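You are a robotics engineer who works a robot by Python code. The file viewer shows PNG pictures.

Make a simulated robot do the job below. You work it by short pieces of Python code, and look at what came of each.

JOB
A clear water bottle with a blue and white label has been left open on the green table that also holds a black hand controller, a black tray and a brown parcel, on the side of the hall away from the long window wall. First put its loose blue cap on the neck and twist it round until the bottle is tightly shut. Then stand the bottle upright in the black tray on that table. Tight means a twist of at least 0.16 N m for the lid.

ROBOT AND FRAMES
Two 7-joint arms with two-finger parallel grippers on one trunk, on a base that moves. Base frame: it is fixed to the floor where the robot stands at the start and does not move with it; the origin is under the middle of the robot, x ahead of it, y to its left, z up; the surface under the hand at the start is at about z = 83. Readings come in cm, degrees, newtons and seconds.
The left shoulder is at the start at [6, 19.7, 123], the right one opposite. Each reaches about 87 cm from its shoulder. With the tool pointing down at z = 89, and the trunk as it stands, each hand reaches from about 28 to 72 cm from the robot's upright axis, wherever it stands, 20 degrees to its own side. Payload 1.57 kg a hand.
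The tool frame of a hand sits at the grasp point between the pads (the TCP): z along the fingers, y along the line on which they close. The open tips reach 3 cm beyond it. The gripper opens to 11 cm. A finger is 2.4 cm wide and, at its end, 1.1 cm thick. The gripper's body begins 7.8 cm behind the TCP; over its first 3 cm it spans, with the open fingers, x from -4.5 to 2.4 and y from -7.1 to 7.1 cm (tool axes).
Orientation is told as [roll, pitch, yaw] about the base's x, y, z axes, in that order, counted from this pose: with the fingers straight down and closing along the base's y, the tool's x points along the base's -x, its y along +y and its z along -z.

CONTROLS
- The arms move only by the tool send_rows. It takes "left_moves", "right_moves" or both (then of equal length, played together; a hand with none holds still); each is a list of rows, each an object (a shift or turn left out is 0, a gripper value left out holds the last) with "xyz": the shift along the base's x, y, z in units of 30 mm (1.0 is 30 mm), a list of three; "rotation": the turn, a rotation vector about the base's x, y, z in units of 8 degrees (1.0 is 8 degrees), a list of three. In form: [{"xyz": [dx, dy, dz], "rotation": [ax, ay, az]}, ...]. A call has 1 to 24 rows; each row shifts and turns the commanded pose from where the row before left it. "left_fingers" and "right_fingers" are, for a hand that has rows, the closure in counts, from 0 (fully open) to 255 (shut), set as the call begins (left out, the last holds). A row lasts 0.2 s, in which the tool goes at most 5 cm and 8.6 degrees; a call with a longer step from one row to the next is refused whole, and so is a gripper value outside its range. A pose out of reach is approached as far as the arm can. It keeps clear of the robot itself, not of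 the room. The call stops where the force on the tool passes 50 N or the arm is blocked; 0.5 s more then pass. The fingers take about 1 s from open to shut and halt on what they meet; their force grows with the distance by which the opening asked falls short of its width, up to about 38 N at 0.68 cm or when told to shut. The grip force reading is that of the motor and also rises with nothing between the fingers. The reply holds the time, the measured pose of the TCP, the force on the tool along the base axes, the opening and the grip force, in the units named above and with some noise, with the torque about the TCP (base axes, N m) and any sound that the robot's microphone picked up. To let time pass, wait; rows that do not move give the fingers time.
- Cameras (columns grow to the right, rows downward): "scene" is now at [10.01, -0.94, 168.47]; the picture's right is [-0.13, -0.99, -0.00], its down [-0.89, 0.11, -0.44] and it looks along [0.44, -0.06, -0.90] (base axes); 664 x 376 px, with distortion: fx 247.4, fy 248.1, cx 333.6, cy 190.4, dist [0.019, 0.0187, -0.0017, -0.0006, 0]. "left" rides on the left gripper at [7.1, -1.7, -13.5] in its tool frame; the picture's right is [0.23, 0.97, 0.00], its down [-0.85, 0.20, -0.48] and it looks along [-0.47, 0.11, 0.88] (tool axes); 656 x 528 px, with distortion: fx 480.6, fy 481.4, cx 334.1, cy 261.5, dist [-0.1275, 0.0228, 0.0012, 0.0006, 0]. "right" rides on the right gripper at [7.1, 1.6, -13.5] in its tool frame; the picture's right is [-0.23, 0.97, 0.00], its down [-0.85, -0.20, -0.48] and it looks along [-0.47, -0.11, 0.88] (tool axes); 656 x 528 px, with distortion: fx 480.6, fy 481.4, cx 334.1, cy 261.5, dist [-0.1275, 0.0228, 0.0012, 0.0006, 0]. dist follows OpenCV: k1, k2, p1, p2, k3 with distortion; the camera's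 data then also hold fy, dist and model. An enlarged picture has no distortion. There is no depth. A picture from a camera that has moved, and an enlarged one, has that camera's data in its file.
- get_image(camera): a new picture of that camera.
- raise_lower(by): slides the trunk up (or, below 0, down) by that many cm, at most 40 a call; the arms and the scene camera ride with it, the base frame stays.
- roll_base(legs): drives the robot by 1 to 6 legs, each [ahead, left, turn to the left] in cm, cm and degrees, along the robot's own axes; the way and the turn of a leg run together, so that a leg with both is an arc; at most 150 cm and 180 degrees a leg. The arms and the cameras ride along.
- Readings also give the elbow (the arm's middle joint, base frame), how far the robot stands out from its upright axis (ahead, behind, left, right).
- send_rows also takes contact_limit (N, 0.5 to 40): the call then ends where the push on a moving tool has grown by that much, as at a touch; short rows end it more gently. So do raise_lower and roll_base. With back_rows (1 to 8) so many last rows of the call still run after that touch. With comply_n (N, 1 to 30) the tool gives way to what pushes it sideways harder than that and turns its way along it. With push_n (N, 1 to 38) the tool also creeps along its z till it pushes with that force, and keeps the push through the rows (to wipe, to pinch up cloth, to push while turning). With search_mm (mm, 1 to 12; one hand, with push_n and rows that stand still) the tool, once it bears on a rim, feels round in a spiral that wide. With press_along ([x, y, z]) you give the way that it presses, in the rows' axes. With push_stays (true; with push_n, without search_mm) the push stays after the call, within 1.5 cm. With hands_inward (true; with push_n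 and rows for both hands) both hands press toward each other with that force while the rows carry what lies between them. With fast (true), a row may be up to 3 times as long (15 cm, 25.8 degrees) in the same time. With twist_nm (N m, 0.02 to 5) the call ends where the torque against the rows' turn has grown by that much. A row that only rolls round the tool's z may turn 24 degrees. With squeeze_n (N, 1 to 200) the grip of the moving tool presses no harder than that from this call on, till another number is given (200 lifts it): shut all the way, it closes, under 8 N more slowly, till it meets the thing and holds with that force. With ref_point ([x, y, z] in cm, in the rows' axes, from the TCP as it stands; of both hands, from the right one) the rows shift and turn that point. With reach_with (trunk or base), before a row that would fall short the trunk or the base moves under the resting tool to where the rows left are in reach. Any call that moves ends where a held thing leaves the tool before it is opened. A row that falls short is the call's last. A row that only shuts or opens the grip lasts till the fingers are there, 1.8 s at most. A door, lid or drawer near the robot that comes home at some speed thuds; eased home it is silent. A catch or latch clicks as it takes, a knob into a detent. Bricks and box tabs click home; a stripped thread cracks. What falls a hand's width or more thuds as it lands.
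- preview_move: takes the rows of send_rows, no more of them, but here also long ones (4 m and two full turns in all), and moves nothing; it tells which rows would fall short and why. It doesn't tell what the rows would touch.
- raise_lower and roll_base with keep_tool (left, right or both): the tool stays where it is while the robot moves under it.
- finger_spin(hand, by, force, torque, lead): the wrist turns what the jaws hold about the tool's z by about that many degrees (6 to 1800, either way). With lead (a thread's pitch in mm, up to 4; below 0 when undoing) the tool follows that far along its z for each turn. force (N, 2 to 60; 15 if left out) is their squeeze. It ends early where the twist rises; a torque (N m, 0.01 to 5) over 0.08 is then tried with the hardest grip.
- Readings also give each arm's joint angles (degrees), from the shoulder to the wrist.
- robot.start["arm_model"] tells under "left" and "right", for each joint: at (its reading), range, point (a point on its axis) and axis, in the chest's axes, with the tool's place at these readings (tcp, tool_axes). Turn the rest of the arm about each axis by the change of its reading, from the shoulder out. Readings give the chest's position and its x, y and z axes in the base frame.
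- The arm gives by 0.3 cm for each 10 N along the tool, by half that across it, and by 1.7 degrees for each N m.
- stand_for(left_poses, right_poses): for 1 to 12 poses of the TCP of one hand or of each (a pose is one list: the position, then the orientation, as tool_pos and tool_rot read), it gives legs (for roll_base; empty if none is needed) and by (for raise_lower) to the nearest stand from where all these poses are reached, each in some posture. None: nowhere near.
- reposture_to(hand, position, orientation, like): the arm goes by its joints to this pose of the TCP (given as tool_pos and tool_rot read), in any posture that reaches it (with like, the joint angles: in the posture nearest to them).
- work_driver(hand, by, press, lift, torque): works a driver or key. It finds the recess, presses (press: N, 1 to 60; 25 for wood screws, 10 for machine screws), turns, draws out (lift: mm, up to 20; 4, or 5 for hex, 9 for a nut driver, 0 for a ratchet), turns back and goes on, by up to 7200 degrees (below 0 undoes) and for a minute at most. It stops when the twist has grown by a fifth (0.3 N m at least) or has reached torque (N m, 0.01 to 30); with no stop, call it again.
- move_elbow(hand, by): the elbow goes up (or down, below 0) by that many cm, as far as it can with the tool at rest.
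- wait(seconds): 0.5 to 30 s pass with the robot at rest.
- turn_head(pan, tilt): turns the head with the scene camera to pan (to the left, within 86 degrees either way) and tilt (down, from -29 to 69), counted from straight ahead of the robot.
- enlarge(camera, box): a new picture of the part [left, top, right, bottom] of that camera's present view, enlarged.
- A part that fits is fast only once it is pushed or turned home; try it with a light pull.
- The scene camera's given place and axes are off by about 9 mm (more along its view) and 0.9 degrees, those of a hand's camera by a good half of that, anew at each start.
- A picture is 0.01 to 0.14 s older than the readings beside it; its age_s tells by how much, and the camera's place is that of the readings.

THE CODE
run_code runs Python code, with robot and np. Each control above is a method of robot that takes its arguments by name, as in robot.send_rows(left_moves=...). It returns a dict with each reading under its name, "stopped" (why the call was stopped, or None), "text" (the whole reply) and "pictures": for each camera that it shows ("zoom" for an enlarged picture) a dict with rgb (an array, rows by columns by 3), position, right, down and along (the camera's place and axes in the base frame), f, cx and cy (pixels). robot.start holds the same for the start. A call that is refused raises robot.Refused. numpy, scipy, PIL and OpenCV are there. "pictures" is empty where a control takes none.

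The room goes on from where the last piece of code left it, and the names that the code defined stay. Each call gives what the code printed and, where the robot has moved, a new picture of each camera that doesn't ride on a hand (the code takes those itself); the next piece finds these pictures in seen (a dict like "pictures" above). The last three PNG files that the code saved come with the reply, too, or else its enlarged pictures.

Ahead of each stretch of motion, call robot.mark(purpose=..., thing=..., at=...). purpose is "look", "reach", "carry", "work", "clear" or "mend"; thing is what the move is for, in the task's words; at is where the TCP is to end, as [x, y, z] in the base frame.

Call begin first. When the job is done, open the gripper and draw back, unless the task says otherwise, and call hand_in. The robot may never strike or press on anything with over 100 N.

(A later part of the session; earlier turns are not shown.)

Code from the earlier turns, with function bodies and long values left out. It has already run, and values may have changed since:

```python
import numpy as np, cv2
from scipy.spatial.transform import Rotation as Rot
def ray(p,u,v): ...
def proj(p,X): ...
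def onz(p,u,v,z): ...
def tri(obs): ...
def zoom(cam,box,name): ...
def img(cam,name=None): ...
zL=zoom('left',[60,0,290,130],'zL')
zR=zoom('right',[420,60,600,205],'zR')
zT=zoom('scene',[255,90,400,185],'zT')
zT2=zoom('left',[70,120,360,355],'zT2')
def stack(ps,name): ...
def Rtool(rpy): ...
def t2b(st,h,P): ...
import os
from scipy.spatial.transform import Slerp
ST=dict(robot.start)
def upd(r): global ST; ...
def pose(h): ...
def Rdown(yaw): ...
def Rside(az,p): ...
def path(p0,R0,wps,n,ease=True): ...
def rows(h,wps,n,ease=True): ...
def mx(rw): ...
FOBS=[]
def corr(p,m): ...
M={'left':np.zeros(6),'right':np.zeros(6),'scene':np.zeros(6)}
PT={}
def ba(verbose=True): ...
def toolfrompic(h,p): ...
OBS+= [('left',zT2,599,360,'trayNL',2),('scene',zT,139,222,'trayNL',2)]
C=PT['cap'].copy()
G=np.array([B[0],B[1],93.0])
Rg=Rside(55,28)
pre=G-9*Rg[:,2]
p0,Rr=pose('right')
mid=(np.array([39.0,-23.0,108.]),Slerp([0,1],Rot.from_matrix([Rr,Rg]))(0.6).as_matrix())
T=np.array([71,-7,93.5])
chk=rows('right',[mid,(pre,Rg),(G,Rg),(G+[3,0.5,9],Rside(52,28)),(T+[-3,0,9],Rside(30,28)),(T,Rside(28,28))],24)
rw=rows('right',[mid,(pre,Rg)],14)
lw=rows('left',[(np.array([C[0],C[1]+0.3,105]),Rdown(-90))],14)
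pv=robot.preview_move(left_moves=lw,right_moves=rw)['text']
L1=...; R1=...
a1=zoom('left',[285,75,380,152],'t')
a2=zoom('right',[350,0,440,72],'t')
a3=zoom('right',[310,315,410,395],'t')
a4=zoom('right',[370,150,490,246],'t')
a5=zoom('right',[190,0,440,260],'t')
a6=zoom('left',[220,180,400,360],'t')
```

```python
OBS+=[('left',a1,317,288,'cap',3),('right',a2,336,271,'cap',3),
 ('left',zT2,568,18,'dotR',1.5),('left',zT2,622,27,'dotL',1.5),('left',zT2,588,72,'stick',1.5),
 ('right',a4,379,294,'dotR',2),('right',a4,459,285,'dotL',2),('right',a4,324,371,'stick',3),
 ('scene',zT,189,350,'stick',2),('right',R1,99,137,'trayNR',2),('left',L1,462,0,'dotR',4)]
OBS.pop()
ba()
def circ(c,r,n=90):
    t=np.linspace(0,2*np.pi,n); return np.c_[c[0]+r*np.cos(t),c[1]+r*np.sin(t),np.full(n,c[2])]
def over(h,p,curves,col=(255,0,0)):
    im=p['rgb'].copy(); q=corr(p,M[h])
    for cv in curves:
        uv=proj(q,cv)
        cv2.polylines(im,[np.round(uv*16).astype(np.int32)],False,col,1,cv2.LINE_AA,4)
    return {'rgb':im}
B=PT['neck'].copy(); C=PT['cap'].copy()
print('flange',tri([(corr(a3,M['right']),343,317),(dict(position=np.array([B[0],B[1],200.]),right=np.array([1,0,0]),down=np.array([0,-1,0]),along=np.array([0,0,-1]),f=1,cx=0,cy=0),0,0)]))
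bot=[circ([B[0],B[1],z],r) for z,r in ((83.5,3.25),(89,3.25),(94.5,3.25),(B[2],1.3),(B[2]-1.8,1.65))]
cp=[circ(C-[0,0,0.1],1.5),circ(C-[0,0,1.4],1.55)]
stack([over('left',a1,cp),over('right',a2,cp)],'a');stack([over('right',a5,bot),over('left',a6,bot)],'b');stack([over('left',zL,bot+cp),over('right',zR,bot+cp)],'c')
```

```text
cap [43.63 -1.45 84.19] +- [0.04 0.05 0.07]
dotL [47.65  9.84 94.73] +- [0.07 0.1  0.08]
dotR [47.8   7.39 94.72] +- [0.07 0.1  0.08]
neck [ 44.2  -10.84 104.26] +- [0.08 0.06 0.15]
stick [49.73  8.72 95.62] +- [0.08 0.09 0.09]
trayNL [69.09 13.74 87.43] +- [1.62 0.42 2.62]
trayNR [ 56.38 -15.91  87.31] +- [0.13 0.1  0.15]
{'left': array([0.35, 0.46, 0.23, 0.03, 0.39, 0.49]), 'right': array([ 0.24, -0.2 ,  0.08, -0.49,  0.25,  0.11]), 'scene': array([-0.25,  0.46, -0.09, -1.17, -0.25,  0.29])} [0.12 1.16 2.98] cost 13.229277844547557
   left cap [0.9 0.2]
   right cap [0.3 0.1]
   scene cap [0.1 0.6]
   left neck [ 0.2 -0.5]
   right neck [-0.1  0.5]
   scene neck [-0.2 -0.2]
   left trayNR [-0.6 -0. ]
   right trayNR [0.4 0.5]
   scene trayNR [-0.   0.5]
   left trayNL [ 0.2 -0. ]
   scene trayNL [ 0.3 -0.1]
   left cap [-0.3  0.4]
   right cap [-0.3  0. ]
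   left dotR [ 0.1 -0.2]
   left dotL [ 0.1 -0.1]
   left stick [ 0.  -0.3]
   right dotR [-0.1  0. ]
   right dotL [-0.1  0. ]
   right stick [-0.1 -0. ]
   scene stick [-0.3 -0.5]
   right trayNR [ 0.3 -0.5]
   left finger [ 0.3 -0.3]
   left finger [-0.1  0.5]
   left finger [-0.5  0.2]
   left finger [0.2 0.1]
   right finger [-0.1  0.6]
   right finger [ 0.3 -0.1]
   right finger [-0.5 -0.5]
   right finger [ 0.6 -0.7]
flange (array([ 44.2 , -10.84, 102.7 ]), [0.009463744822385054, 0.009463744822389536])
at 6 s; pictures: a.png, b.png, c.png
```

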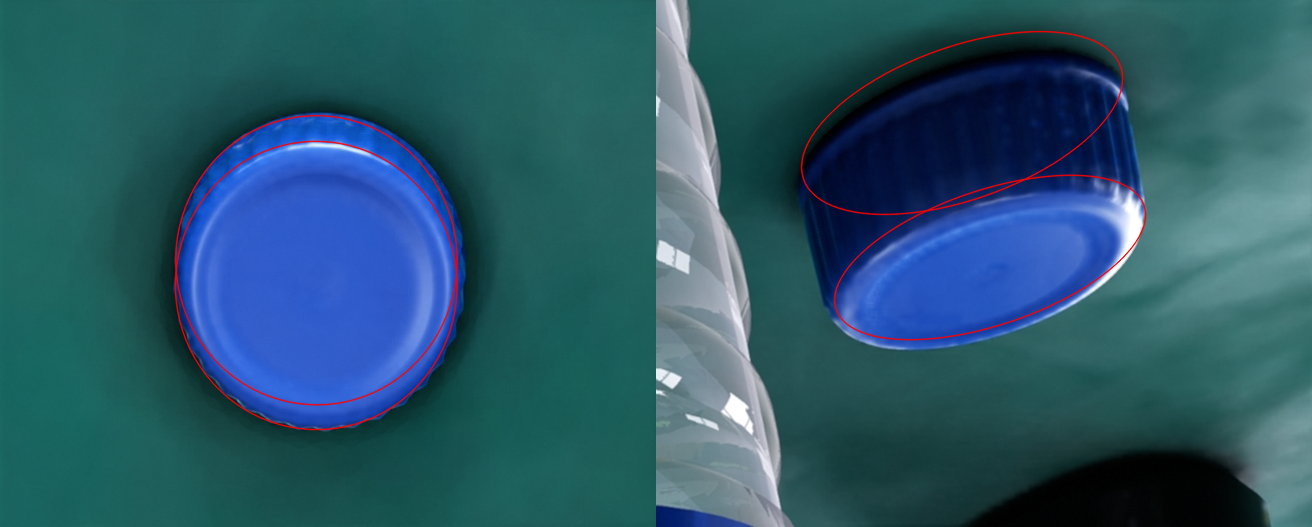

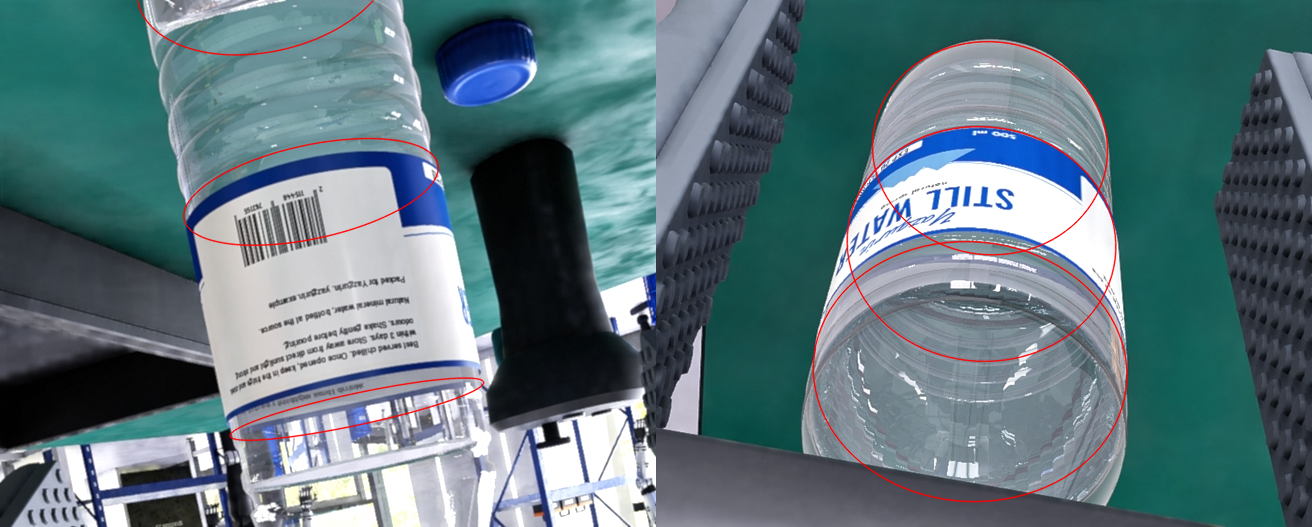

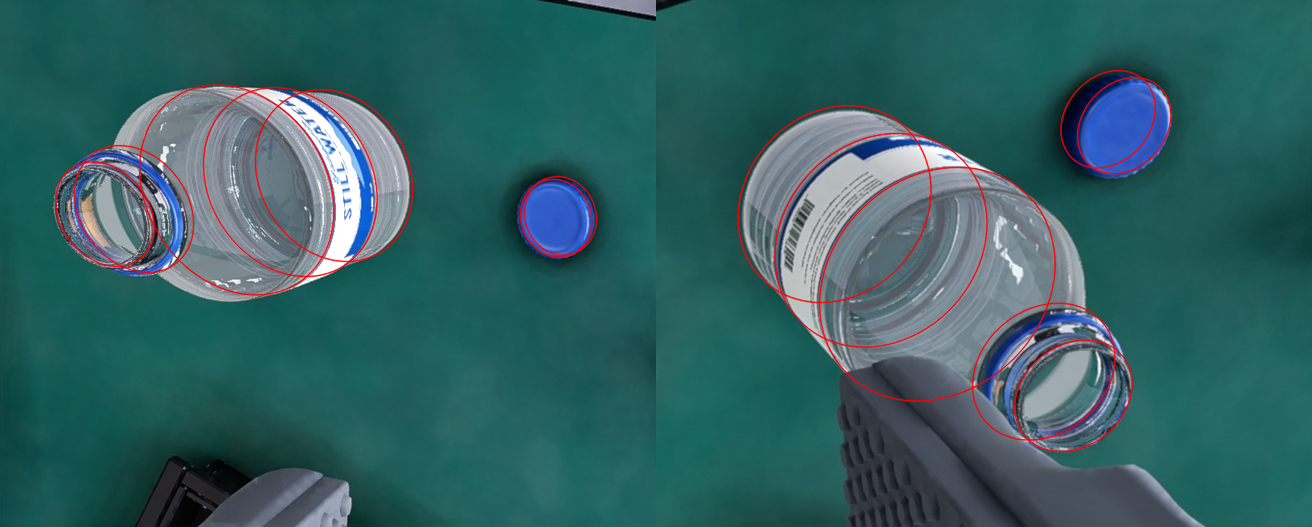

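```python
Cg=np.array([43.65,-1.52,86.18])
lw=rows('left',[(Cg,Rdown(-90))],9)
pv=robot.preview_move(left_moves=lw)['text']; print(pv,mx(lw))
if 'every row' in pv:
    robot.mark(purpose='reach',thing='blue cap',at=Cg.tolist())
    r=upd(robot.send_rows(left_moves=lw)); print(r['text'])
    L2=img('left'); R2=img('right','t')
    b1=zoom('left',[220,110,420,290],'t'); b2=zoom('right',[330,0,470,110],'t'); os.remove('t.png')
    tp,tR=pose('left')
    def tcirc(h,z,r,c=(0,0)):
        tp,tR=pose(h); return tp+circ([c[0],c[1],z],r)@tR.T
    cv=[tcirc('left',tp[2]-84.15,1.57),tcirc('left',tp[2]-82.95,1.57)]
    stack([over('left',b1,cv),over('right',b2,cv)],'a')
```

```text
every row is in reach (np.float64(2.538038230006773), np.float64(0.04480857586840069))
t: 8.0
left_tool_pos: [43.67, -1.47, 86.26]
left_tool_rot: [-0.2, 0.4, -89.8]
left_force: [-0.3, 0.0, 0.5]
left_torque: [0.0, 0.0, 0.02]
left_gripper_width: 5.59
left_grip_force: 0.1
left_joint angles: [-22.3, 55.8, 8.9, 101.4, -18.7, 24.4, -45.4]
left_elbow: [31.38, 8.6, 137.97]
right_tool_pos: [39.36, -17.41, 97.45]
right_tool_rot: [0.5, -62.0, 54.5]
right_force: [-0.4, 0.3, 0.2]
right_torque: [0.01, 0.01, -0.01]
right_gripper_width: 11.0
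right_grip_force: 0.0
right_joint angles: [83.9, 68.4, 44.7, 136.8, 62.4, 18.2, -173.5]
right_elbow: [11.69, -49.18, 132.17]
left joints allow a turn about the tool's z of: [160.0, -30.0]
trunk travel left (down, up): [-72.5, 26.5]
robot x, y, heading: [-0.08, -0.07, 0.0]
stands out: [49.3, 29.0, 28.2, 57.1]
chest position: [0.13, -0.2, 122.88]
chest axes: [[1.0, 0.0, -0.0019], [0.0, 1.0, 0.0021], [0.0019, -0.0021, 1.0]]
head pan, tilt: [-7.2, 63.6]
at 8 s; pictures: scene, left.png, a.png
```

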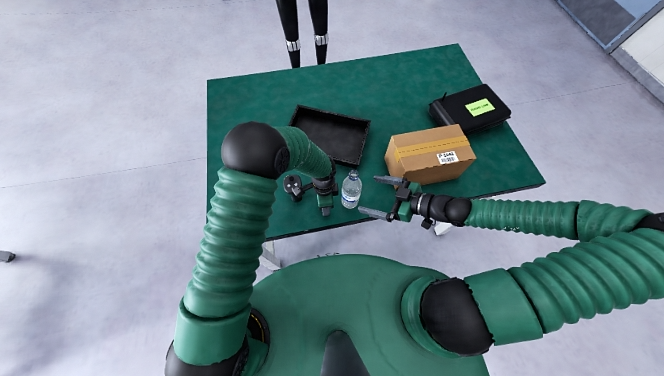

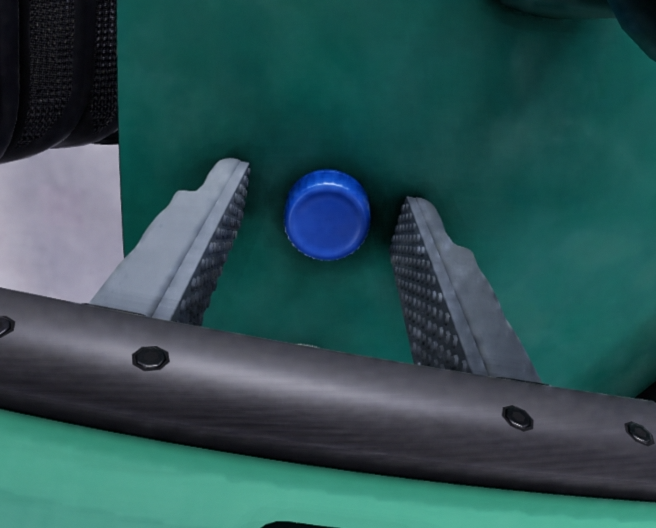

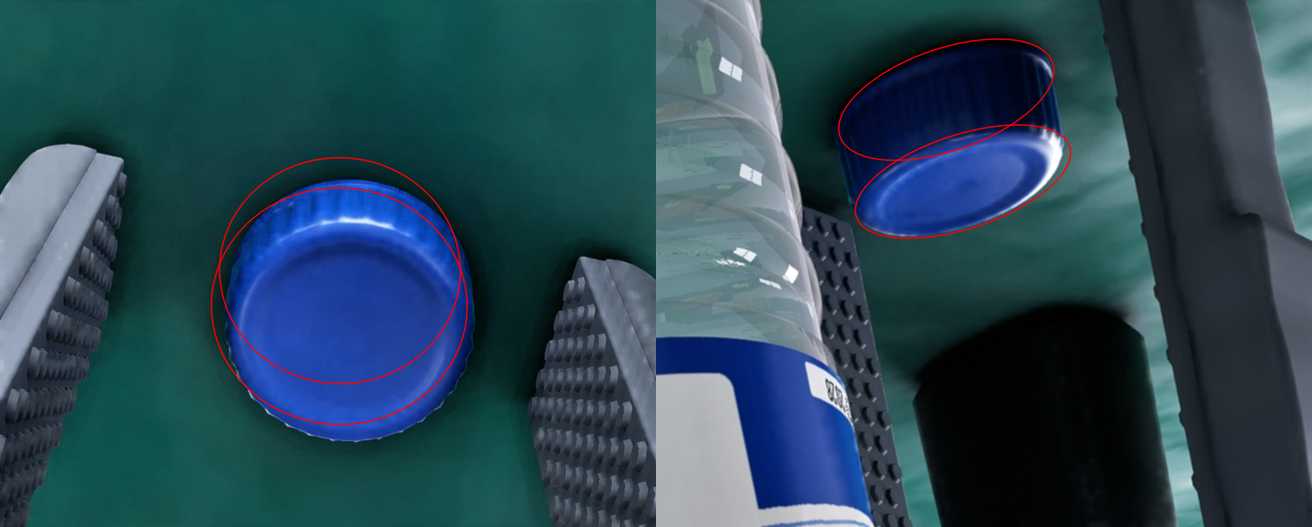

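```python
b3=zoom('left',[270,165,385,265],'t'); b4=zoom('left',[200,140,300,240],'t'); b5=zoom('left',[360,180,460,280],'t'); os.remove('t.png')
for p in (L2,b1,b3,b4,b5):
    tp,tR=toolfrompic('left',p); print(tp,Rot.from_matrix(tR@np.diag([-1,1,-1.])).as_euler('xyz',degrees=True))
def fcur(p,hg,h='left'):
    tp,tR=toolfrompic(h,p)
    return [tp+np.array([[1.16,s*(hg+.12),0],[1.16,s*(hg+.12),2.98],[-1.16,s*(hg+.12),2.98],[-1.16,s*(hg+.12),0]])@tR.T for s in (-1,1)]
stack([over('left',b4,fcur(b4,2.8)),over('left',b5,fcur(b5,2.8))],'a')
tp,tR=toolfrompic('left',b3)
stack([over('left',b3,[tp+circ([0,0,z],1.55)@tR.T for z in (2.1,3.3)]),b3],'b')
```

```text
[43.66 -1.58 86.35] [  0.04   0.57 -90.  ]
[43.66 -1.58 86.35] [  0.04   0.57 -90.  ]
[43.66 -1.58 86.35] [  0.04   0.57 -90.  ]
[43.66 -1.58 86.35] [  0.04   0.57 -90.  ]
[43.66 -1.58 86.35] [  0.04   0.57 -90.  ]
at 8 s; pictures: a.png, b.png
```

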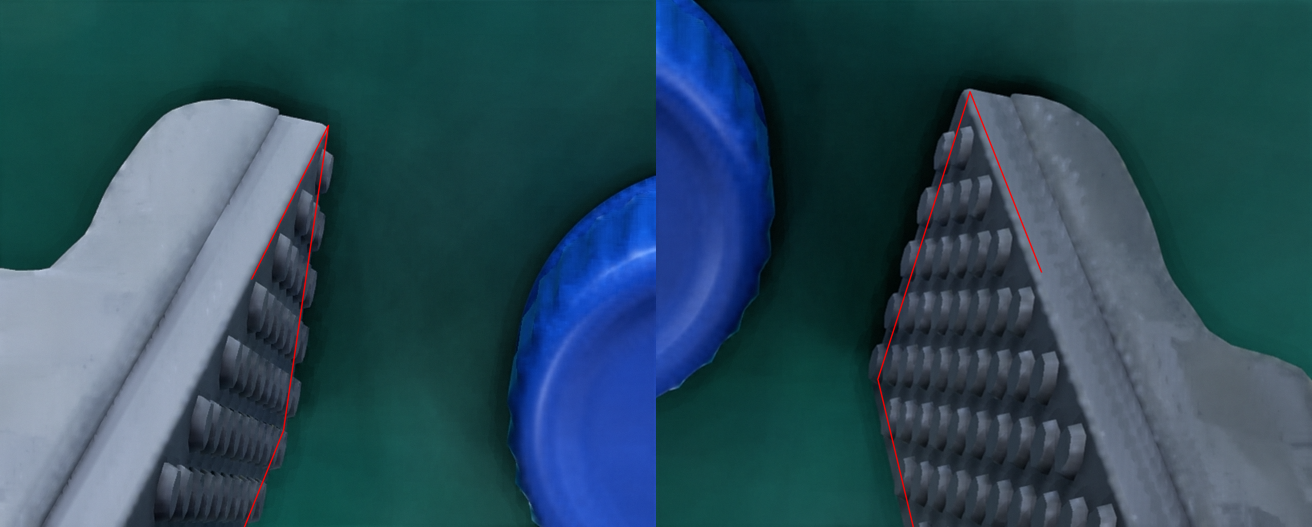

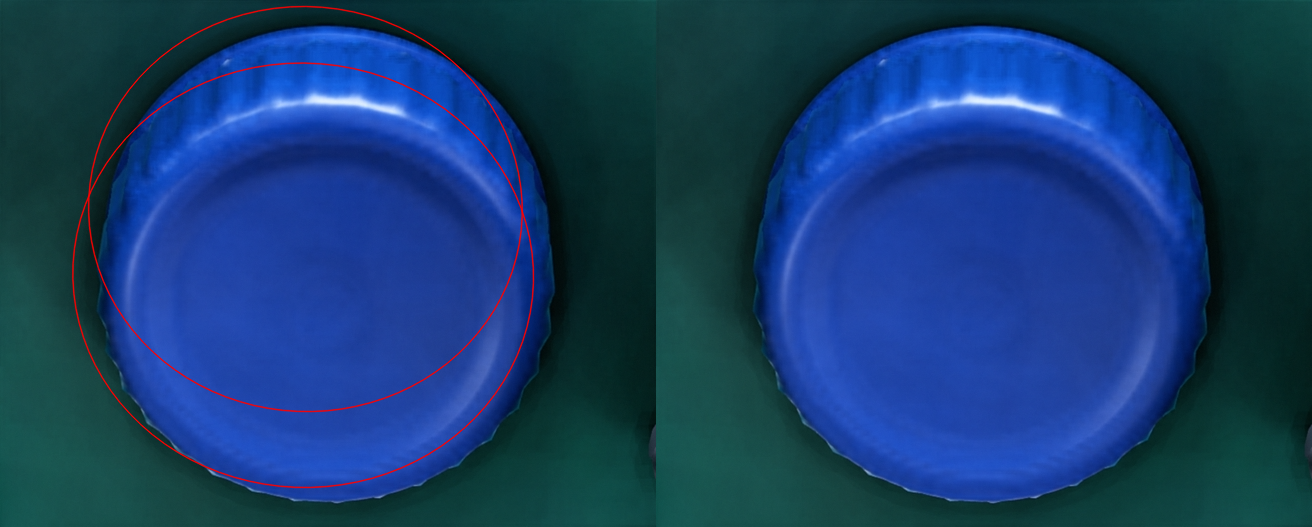

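```python
Z={'xyz':[0,0,0],'rotation':[0,0,0]}
robot.mark(purpose='reach',thing='blue cap',at=[43.8,-1.62,86.18])
r=upd(robot.send_rows(left_moves=[{'xyz':[0.14/3,-0.1/3,-0.1/3],'rotation':[0.05/8,-0.4/8,0]},Z,Z,Z,Z],left_fingers=255,squeeze_n=25)); print(r['text'])
L3=img('left'); c1=zoom('left',[255,150,400,280],'t'); c2=zoom('right',[330,0,470,110],'t'); os.remove('t.png')
tp,tR=toolfrompic('left',c1); print(tp,Rot.from_matrix(tR@np.diag([-1,1,-1.])).as_euler('xyz',degrees=True))
stack([over('left',c1,[tp+circ([0,0,z],1.55)@tR.T for z in (2.05,3.25)]),c2],'b')
```

```text
t: 9.7
left_tool_pos: [43.76, -1.59, 86.29]
left_tool_rot: [0.4, 0.3, -89.9]
left_force: [0.1, -0.8, 1.0]
left_mean force: [-0.03, -0.35, 0.61]
left_torque: [0.01, 0.03, 0.01]
left_gripper_width: 3.06
left_grip_force: 21.3
left_joint angles: [-22.5, 55.8, 8.7, 101.6, -18.9, 23.7, -45.2]
left_elbow: [31.38, 8.6, 137.97]
right_tool_pos: [39.35, -17.41, 97.45]
right_tool_rot: [0.5, -62.0, 54.5]
right_force: [1.2, -0.5, 0.1]
right_mean force: [-0.33, -0.06, -0.02]
right_torque: [0.01, 0.02, 0.01]
right_gripper_width: 11.0
right_grip_force: 0.0
right_joint angles: [83.9, 68.4, 44.7, 136.8, 62.4, 18.2, -173.5]
right_elbow: [11.69, -49.18, 132.17]
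left joints allow a turn about the tool's z of: [160.0, -30.0]
trunk travel left (down, up): [-72.5, 26.5]
robot x, y, heading: [-0.08, -0.07, 0.0]
stands out: [49.3, 29.0, 28.2, 57.1]
chest position: [0.11, -0.2, 122.88]
chest axes: [[1.0, 0.0, -0.0017], [0.0, 1.0, 0.002], [0.0017, -0.002, 1.0]]
head pan, tilt: [-7.2, 63.6]
[43.79 -1.45 86.33] [  0.58   0.29 -89.88]
at 10 s; pictures: scene, left.png, b.png
```

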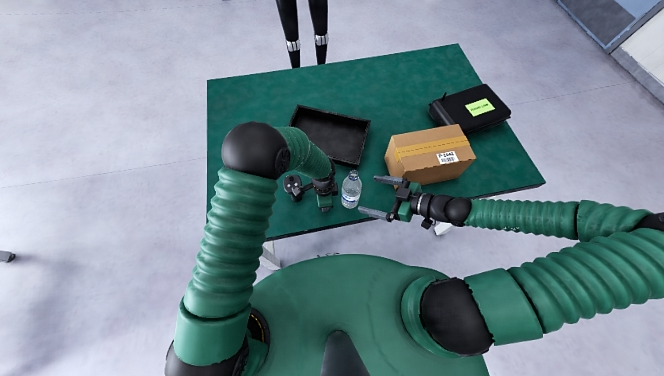

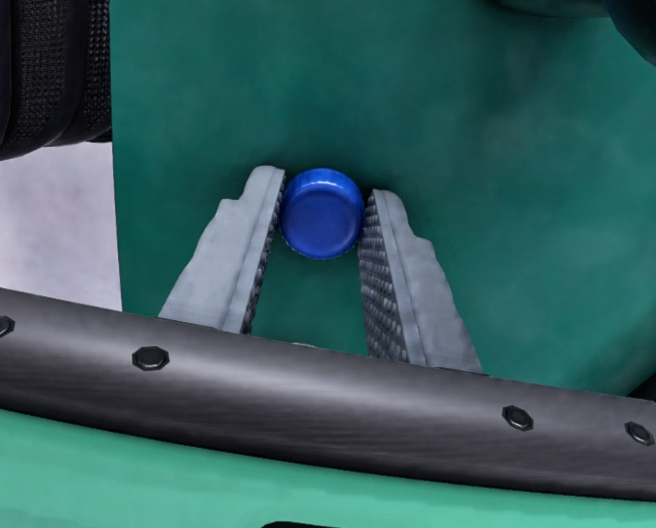

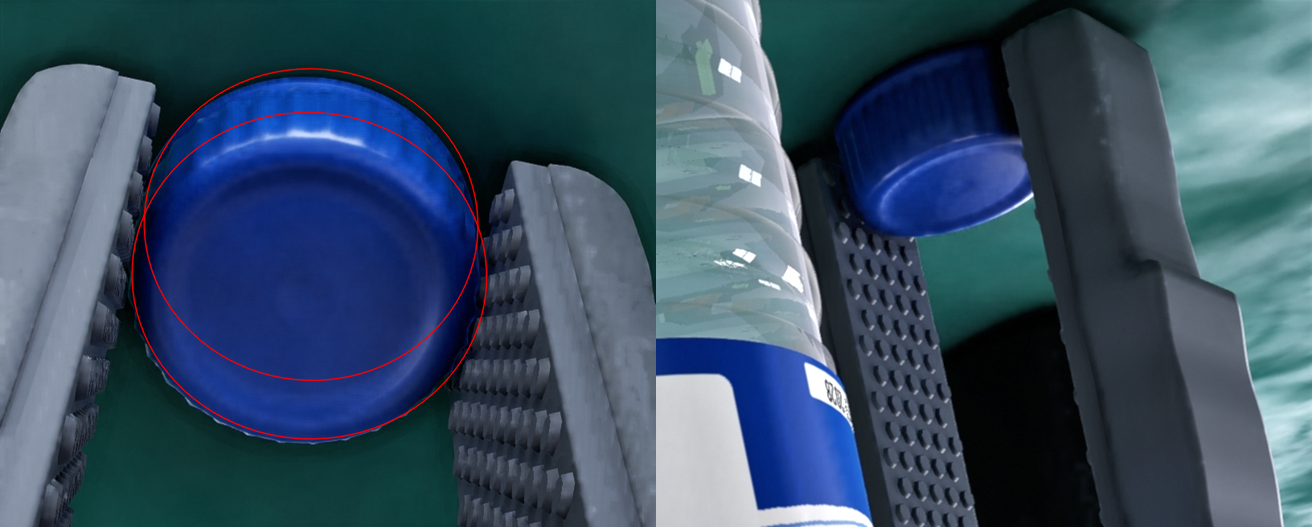

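```python
p0,Rl=pose('left')
for yaw in (0,45,80,110):
    wps=[(p0+[0,0.2,12],Rdown(-90)),(np.array([43.9,-2.5,109.]),Rdown(-80)),(np.array([44.1,-5,111.5]),Rdown((yaw-80)/2)),(np.array([44.2,-10.85,110]),Rdown(yaw))]
    lw=rows('left',wps,24)
    print(yaw,mx(lw),robot.preview_move(left_moves=lw)['text'])
```

```text
0 (np.float64(3.7703322475456322), np.float64(5.31983538044535)) every row is in reach
45 (np.float64(5.31047293338362), np.float64(7.328764087200594)) every row is in reach
80 (np.float64(6.119060725959054), np.float64(8.891264139827642)) every row is in reach
110 (np.float64(7.271192627090148), np.float64(10.23054988379027)) every row is in reach
at 10 s; pictures: scene
```

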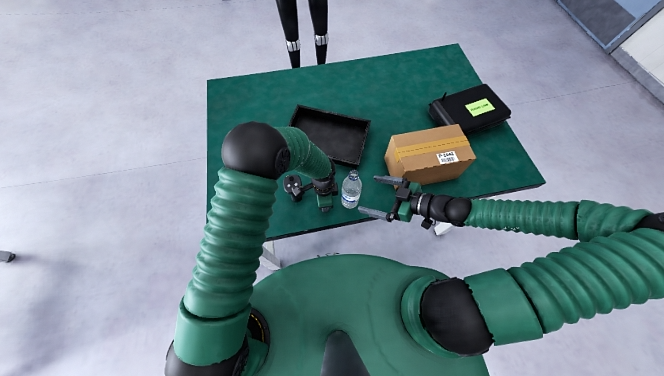

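```python
G=np.array([44.2,-10.85,92.4])
p0,Rl=pose('left')
lw=rows('left',[(p0+[0,0.2,13],Rdown(-90)),(np.array([43.9,-2.0,106.5]),Rdown(-55)),(np.array([44.0,-3.5,110.5]),Rdown(5))],17)
rw=[Z]*7+rows('right',[(G,Rg)],10)
pv=robot.preview_move(left_moves=lw,right_moves=rw)['text']; print(pv,mx(lw),mx(rw))
if 'every row' in pv:
    robot.mark(purpose='reach',thing='water bottle (right hand), while the left hand lifts the blue cap',at=G.tolist())
    r=upd(robot.send_rows(left_moves=lw,right_moves=rw)); print(r['text'])
    L4=img('left'); R4=img('right','t'); os.remove('t.png')
    bot=[circ([B[0],B[1],z],3.22) for z in (89.2,93.9)]
    stack([over('right',R4,bot+fcur(R4,5.5,'right'))],'a')
```

```text
every row is in reach (np.float64(4.365682729067434), np.float64(7.620951621773195)) (np.float64(1.1422282495848506), np.float64(0.028800139629203463))
t: 14.2
left_tool_pos: [44.0, -3.42, 110.42]
left_tool_rot: [0.1, -0.1, 5.2]
left_force: [0.5, -0.3, -0.4]
left_torque: [0.05, 0.0, -0.01]
left_gripper_width: 3.06
left_grip_force: 21.7
left_joint angles: [-28.6, 25.6, 3.6, 99.1, -2.1, 55.2, 38.1]
left_elbow: [20.54, 11.88, 149.49]
right_tool_pos: [44.24, -10.96, 92.43]
right_tool_rot: [-0.1, -62.3, 55.2]
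right_force: [0.4, -0.2, -0.1]
right_torque: [0.03, 0.0, -0.01]
right_gripper_width: 11.0
right_grip_force: 0.2
right_joint angles: [80.5, 95.1, 53.2, 128.9, 42.9, -3.9, -161.5]
right_elbow: [13.69, -49.57, 117.97]
left joints allow a turn about the tool's z of: [250.0, 0.0]
right joints allow a turn about the tool's z of: [260.0, -150.0]
trunk travel left (down, up): [-72.5, 26.5]
robot x, y, heading: [-0.08, -0.07, 0.0]
stands out: [51.5, 29.0, 28.6, 56.6]
chest position: [0.31, -0.16, 122.9]
chest axes: [[1.0, 0.0, -0.0019], [0.0, 1.0, 0.0017], [0.0019, -0.0017, 1.0]]
head pan, tilt: [-7.2, 63.6]
at 14 s; pictures: scene, left.png, a.png
```

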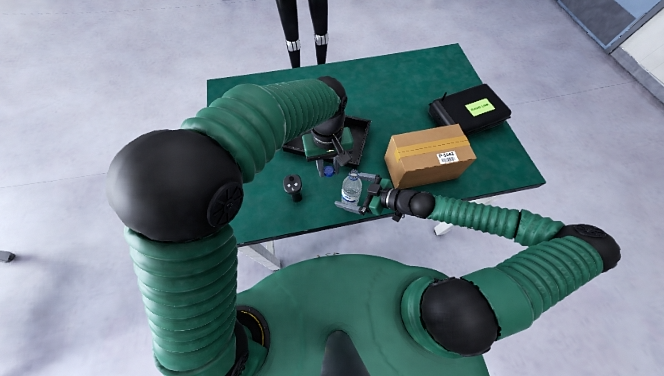

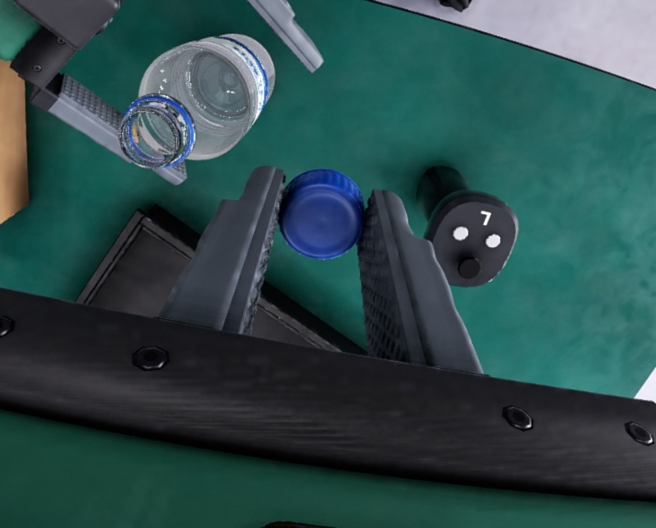

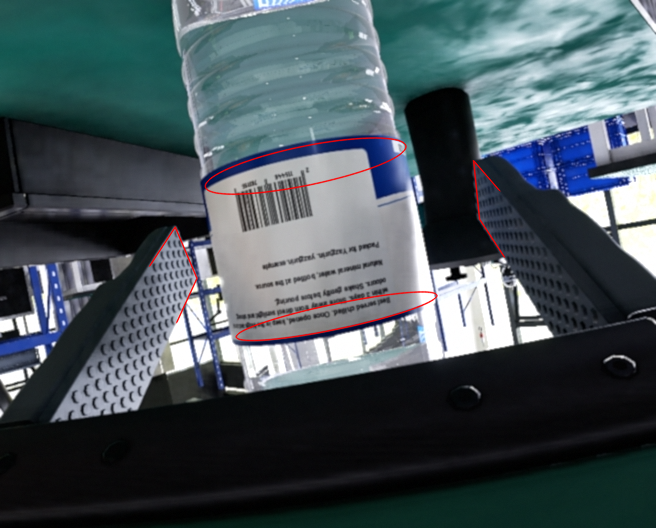

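```python
d1=zoom('right',[170,150,290,360],'t'); d2=zoom('right',[350,120,470,330],'t'); d3=zoom('left',[100,80,215,180],'t'); d4=zoom('left',[420,185,530,295],'t'); os.remove('t.png')
stack([d1,d2],'a'); stack([d3,d4],'b')
p0,Rl=pose('left')
for yaw in (35,65,105,120):
    print(yaw,robot.preview_move(left_moves=rows('left',[(p0,Rdown(yaw))],16))['text'])
```

```text
35 every row is in reach
65 every row is in reach
105 every row is in reach
120 every row is in reach
at 14 s; pictures: scene, a.png, b.png
```

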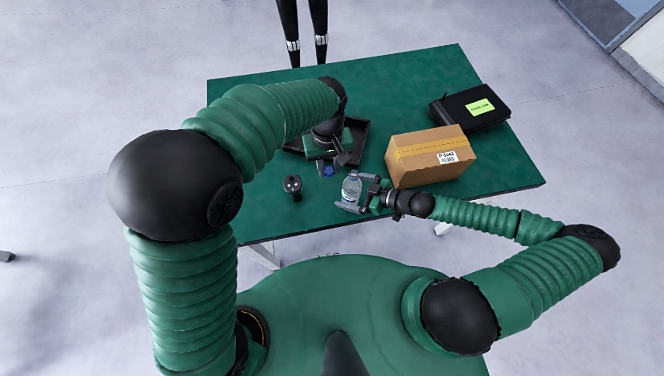

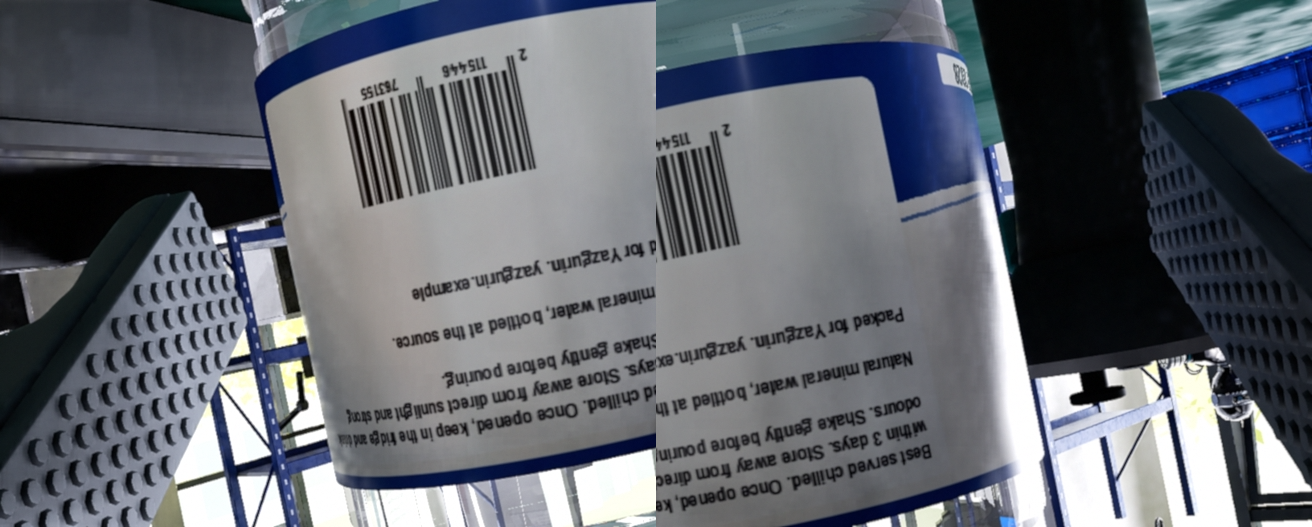

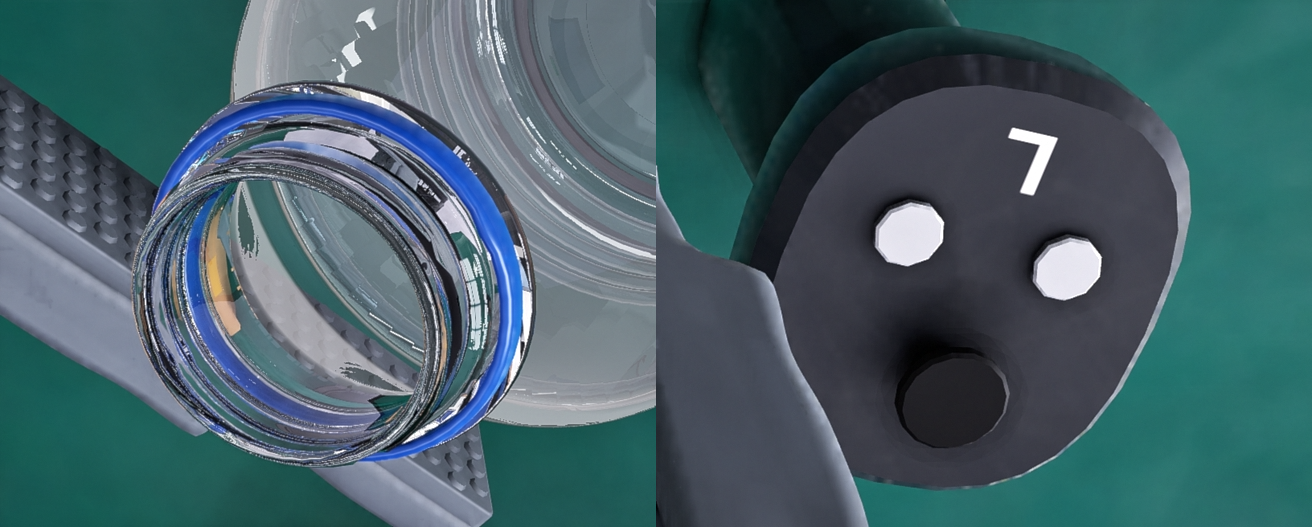

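```python
OBS+=[('left',d3,290.5,315,'neck',4),('left',d4,253,234,'dotR',3),('left',d4,411,267,'dotL',3),('left',d4,297,400,'stick',3),('left',b3,325,297,'cap',8),('right',d2,441,398,'stick',2)]
FOBS+=[('left',b4,*toolfrompic('left',b4),328,127,1,-1,2.8),('left',b5,*toolfrompic('left',b5),312,90,1,1,2.8),('left',b5,*toolfrompic('left',b5),219,383,-1,1,2.8)]
ba(False)
B=PT['neck'].copy()
tp,tR=toolfrompic('right',d1); print('right tool from pic',tp,Rot.from_matrix(tR@np.diag([-1,1,-1.])).as_euler('xyz',degrees=True))
def az(p,u,v):
    o,d=ray(corr(p,M['right']),u,v); return o,np.arctan2(d[1],d[0])
o,al=az(d1,266,135); _,al2=az(d1,322,410); _,ar=az(d2,319,100); _,ar2=az(d2,362,340)
print(np.degrees([al,al2,ar,ar2]))
am=(al+al2+ar+ar2)/4; half=abs((al+al2)-(ar+ar2))/4
dist=np.linalg.norm(B[:2]-o[:2]); X=o[:2]+dist*np.array([np.cos(am),np.sin(am)])
print('radius',dist*np.sin(half),'axis',X,'in tool',tR.T@(np.r_[X,tp[2]]-tp), 'B in tool',tR.T@(np.r_[B[:2],tp[2]]-tp))
```

```text
cap [43.69 -1.52 84.25] +- [0.03 0.04 0.06]
dotL [47.69  9.75 94.77] +- [0.06 0.08 0.08]
dotR [47.86  7.33 94.77] +- [0.06 0.07 0.08]
neck [ 44.26 -10.96 104.36] +- [0.06 0.04 0.13]
stick [49.84  8.71 95.56] +- [0.06 0.07 0.07]
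trayNL [69.14 13.63 87.57] +- [1.63 0.41 2.63]
trayNR [ 56.43 -15.98  87.36] +- [0.12 0.09 0.14]
{'left': array([ 0.41,  0.4 ,  0.26, -0.11,  0.21,  0.53]), 'right': array([ 0.26, -0.23,  0.1 , -0.6 ,  0.16,  0.08]), 'scene': array([-0.19,  0.4 , -0.22, -1.16, -0.24,  0.3 ])} [0.11 1.16 2.98] cost 29.33021191028244
right tool from pic [ 44.14 -10.87  92.2 ] [ -0.14 -62.18  55.17]
[35.31 35.22 59.87 59.6 ]
radius 3.233116433581577 axis [ 44.24 -10.94] in tool [-0.   -0.12  0.  ] B in tool [ 0.   -0.14 -0.  ]
at 14 s; pictures: none, as the robot has not moved
```

```python
lw=rows('left',[(np.array([44.25,-7.3,110.0]),Rdown(110))],15)
rw=[{'xyz':[0.09/3,-0.06/3,0],'rotation':[0,0,0]}]+[Z]*14
pv=robot.preview_move(left_moves=lw,right_moves=rw)['text']; print(pv,mx(lw))
if 'every row' in pv:
    robot.mark(purpose='carry',thing='blue cap to the neck, while the right hand grips the water bottle',at=[44.26,-10.96,106.7])
    r=upd(robot.send_rows(left_moves=lw,right_moves=rw,right_fingers=255,squeeze_n=22)); print(r['text'])
    L5=img('left'); R5=img('right')
```

```text
every row is in reach (np.float64(0.2918406645598861), np.float64(7.820894025206321))
t: 17.6
left_tool_pos: [44.23, -7.37, 109.75]
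left_tool_rot: [0.2, -0.2, 109.6]
left_force: [-0.4, 0.3, 0.0]
left_torque: [0.05, 0.0, -0.07]
left_gripper_width: 3.06
left_grip_force: 21.3
left_joint angles: [-26.7, 30.6, 11.5, 92.4, -6.8, 57.8, 149.9]
left_elbow: [22.54, 10.64, 148.16]
right_tool_pos: [44.28, -10.97, 92.51]
right_tool_rot: [-0.2, -62.2, 55.3]
right_force: [0.1, 0.0, 1.3]
right_torque: [-0.01, -0.03, -0.01]
right_gripper_width: 6.25
right_grip_force: 19.2
right_joint angles: [80.2, 94.8, 53.3, 128.7, 42.9, -3.7, -161.3]
right_elbow: [14.05, -49.49, 118.43]
left joints allow a turn about the tool's z of: [360.0, 0.0]
right joints allow a turn about the tool's z of: [260.0, -150.0]
trunk travel left (down, up): [-72.5, 26.5]
robot x, y, heading: [-0.08, -0.07, 0.0]
stands out: [50.5, 29.0, 28.5, 56.6]
chest position: [0.29, -0.14, 122.92]
chest axes: [[1.0, 0.0, -0.0018], [0.0, 1.0, 0.0015], [0.0018, -0.0015, 1.0]]
head pan, tilt: [-7.2, 63.6]
at 18 s; pictures: scene, left.png, right.png
```

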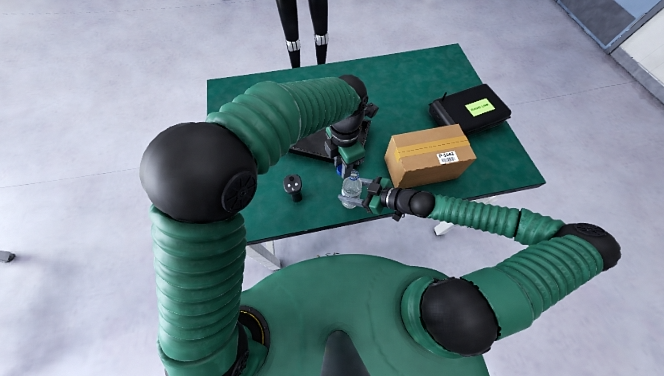

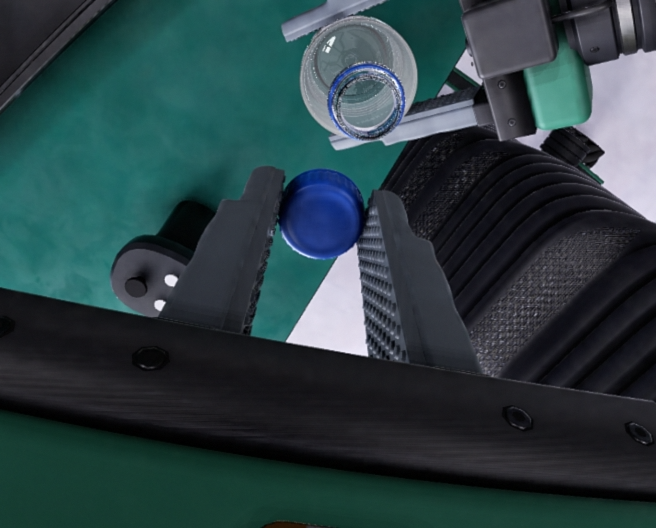

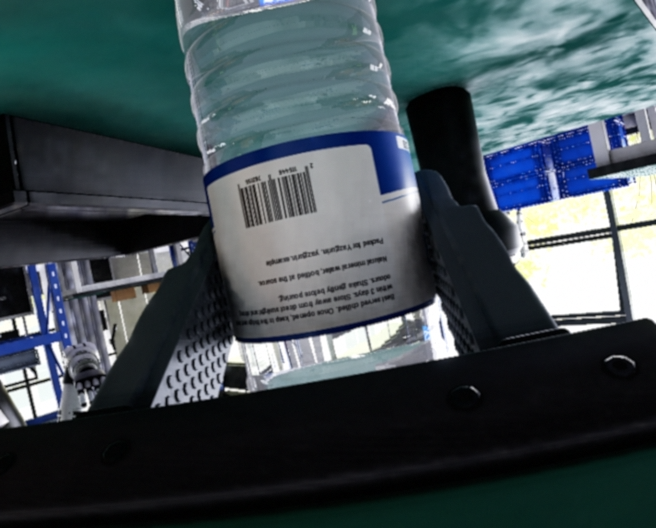

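```python
e1=zoom('left',[310,50,425,150],'t'); e2=zoom('left',[265,160,380,265],'t'); os.remove('t.png')
tp,tR=toolfrompic('left',e1); print(tp,Rot.from_matrix(tR@np.diag([-1,1,-1.])).as_euler('xyz',degrees=True))
stack([over('left',e1,[circ(B,1.28),circ(B-[0,0,1.65],1.62)]),e1],'a')
stack([over('left',e2,[tp+circ([0,0,z],1.53)@tR.T for z in (2.1,3.3)]),e2],'b')
```

```text
[ 44.12  -7.41 109.96] [  0.37  -0.12 109.64]
at 18 s; pictures: a.png, b.png
```

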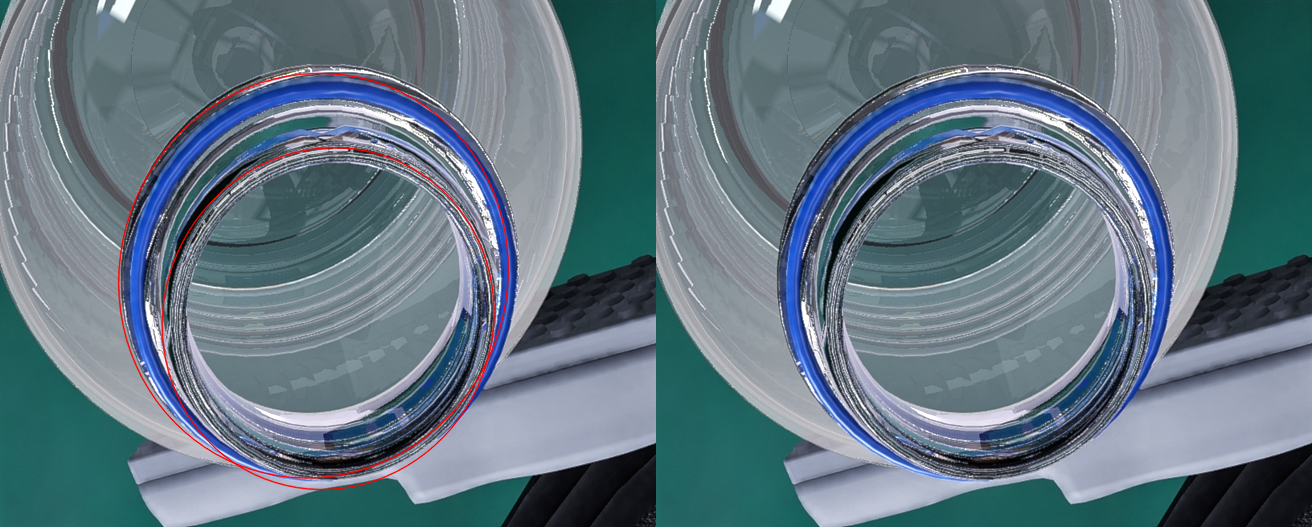

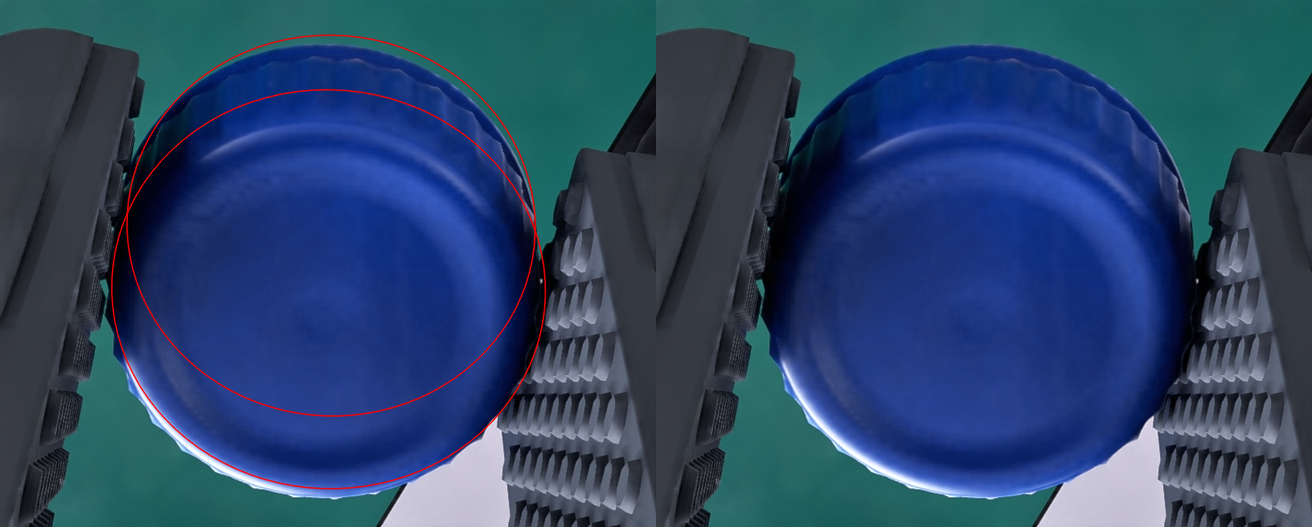

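```python
q=corr(e1,M['left']); N=onz(q,333,313,B[2]); print('neck',N,'bottom centre',onz(q,237,55,83.8))
capT=np.array([-0.07,-0.01,3.3])
capW=tp+tR@capT; d=N-capW; print('cap bottom',capW,'delta',d)
pm,Rm=pose('left')
rp=(np.array(ST['left_tool_rot'])+Rot.from_matrix(tR@np.diag([-1,1,-1.])).as_euler('xyz',degrees=True))/2
R_now=Rtool(rp); pn=np.zeros(3)
lw=path(pn,R_now,[(np.array([d[0]*0.8,d[1]*0.8,(d[2]+0.7)*0.45]),Rdown(110)),(np.array([d[0],d[1],d[2]+0.7]),Rdown(110))],6)
robot.mark(purpose='carry',thing='blue cap onto the bottle neck',at=[N[0],N[1],106.9])
r=upd(robot.send_rows(left_moves=lw+[Z])); print(r['text'])
L6=img('left'); g1=zoom('left',[250,120,400,275],'t'); g2=zoom('scene',[325,150,385,200],'t'); os.remove('t.png')
tp,tR=toolfrompic('left',g1); print(tp,Rot.from_matrix(tR@np.diag([-1,1,-1.])).as_euler('xyz',degrees=True))
cw=tp+tR@capT; print('cap bottom',cw)
stack([over('left',g1,[circ([cw[0],cw[1],B[2]],1.28),circ([cw[0],cw[1],B[2]-1.65],1.64)]),g1],'a'); stack([g2],'b')
```

```text
neck [ 44.27 -11.05 104.36] bottom centre [ 44.07 -10.93  83.8 ]
cap bottom [ 44.09  -7.34 106.66] delta [ 0.18 -3.71 -2.29]
t: 19.1
left_tool_pos: [44.28, -10.91, 108.37]
left_tool_rot: [-0.1, -0.1, 110.0]
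left_force: [-0.2, 0.7, -0.7]
left_torque: [-0.01, -0.04, -0.01]
left_gripper_width: 3.06
left_grip_force: 22.2
left_joint angles: [-27.3, 36.0, 16.5, 87.3, -11.5, 58.2, 156.9]
left_elbow: [24.31, 9.23, 145.7]
right_tool_pos: [44.28, -10.97, 92.51]
right_tool_rot: [-0.2, -62.2, 55.3]
right_force: [1.0, 0.8, 1.3]
right_torque: [-0.08, -0.1, 0.03]
right_gripper_width: 6.25
right_grip_force: 19.1
right_joint angles: [80.2, 94.8, 53.4, 128.7, 42.9, -3.8, -161.2]
right_elbow: [13.87, -49.43, 118.06]
left joints allow a turn about the tool's z of: [360.0, 0.0]
trunk travel left (down, up): [-72.5, 26.5]
robot x, y, heading: [-0.08, -0.07, 0.0]
stands out: [50.5, 29.0, 28.5, 56.6]
chest position: [0.29, -0.17, 122.87]
chest axes: [[1.0, 0.0, -0.0017], [0.0, 1.0, 0.0018], [0.0017, -0.0018, 1.0]]
head pan, tilt: [-7.2, 63.6]
[ 44.31 -11.11 108.37] [ -0.09  -0.02 109.95]
cap bottom [ 44.3  -11.03 105.07]
at 19 s; pictures: scene, left.png, a.png, b.png
```

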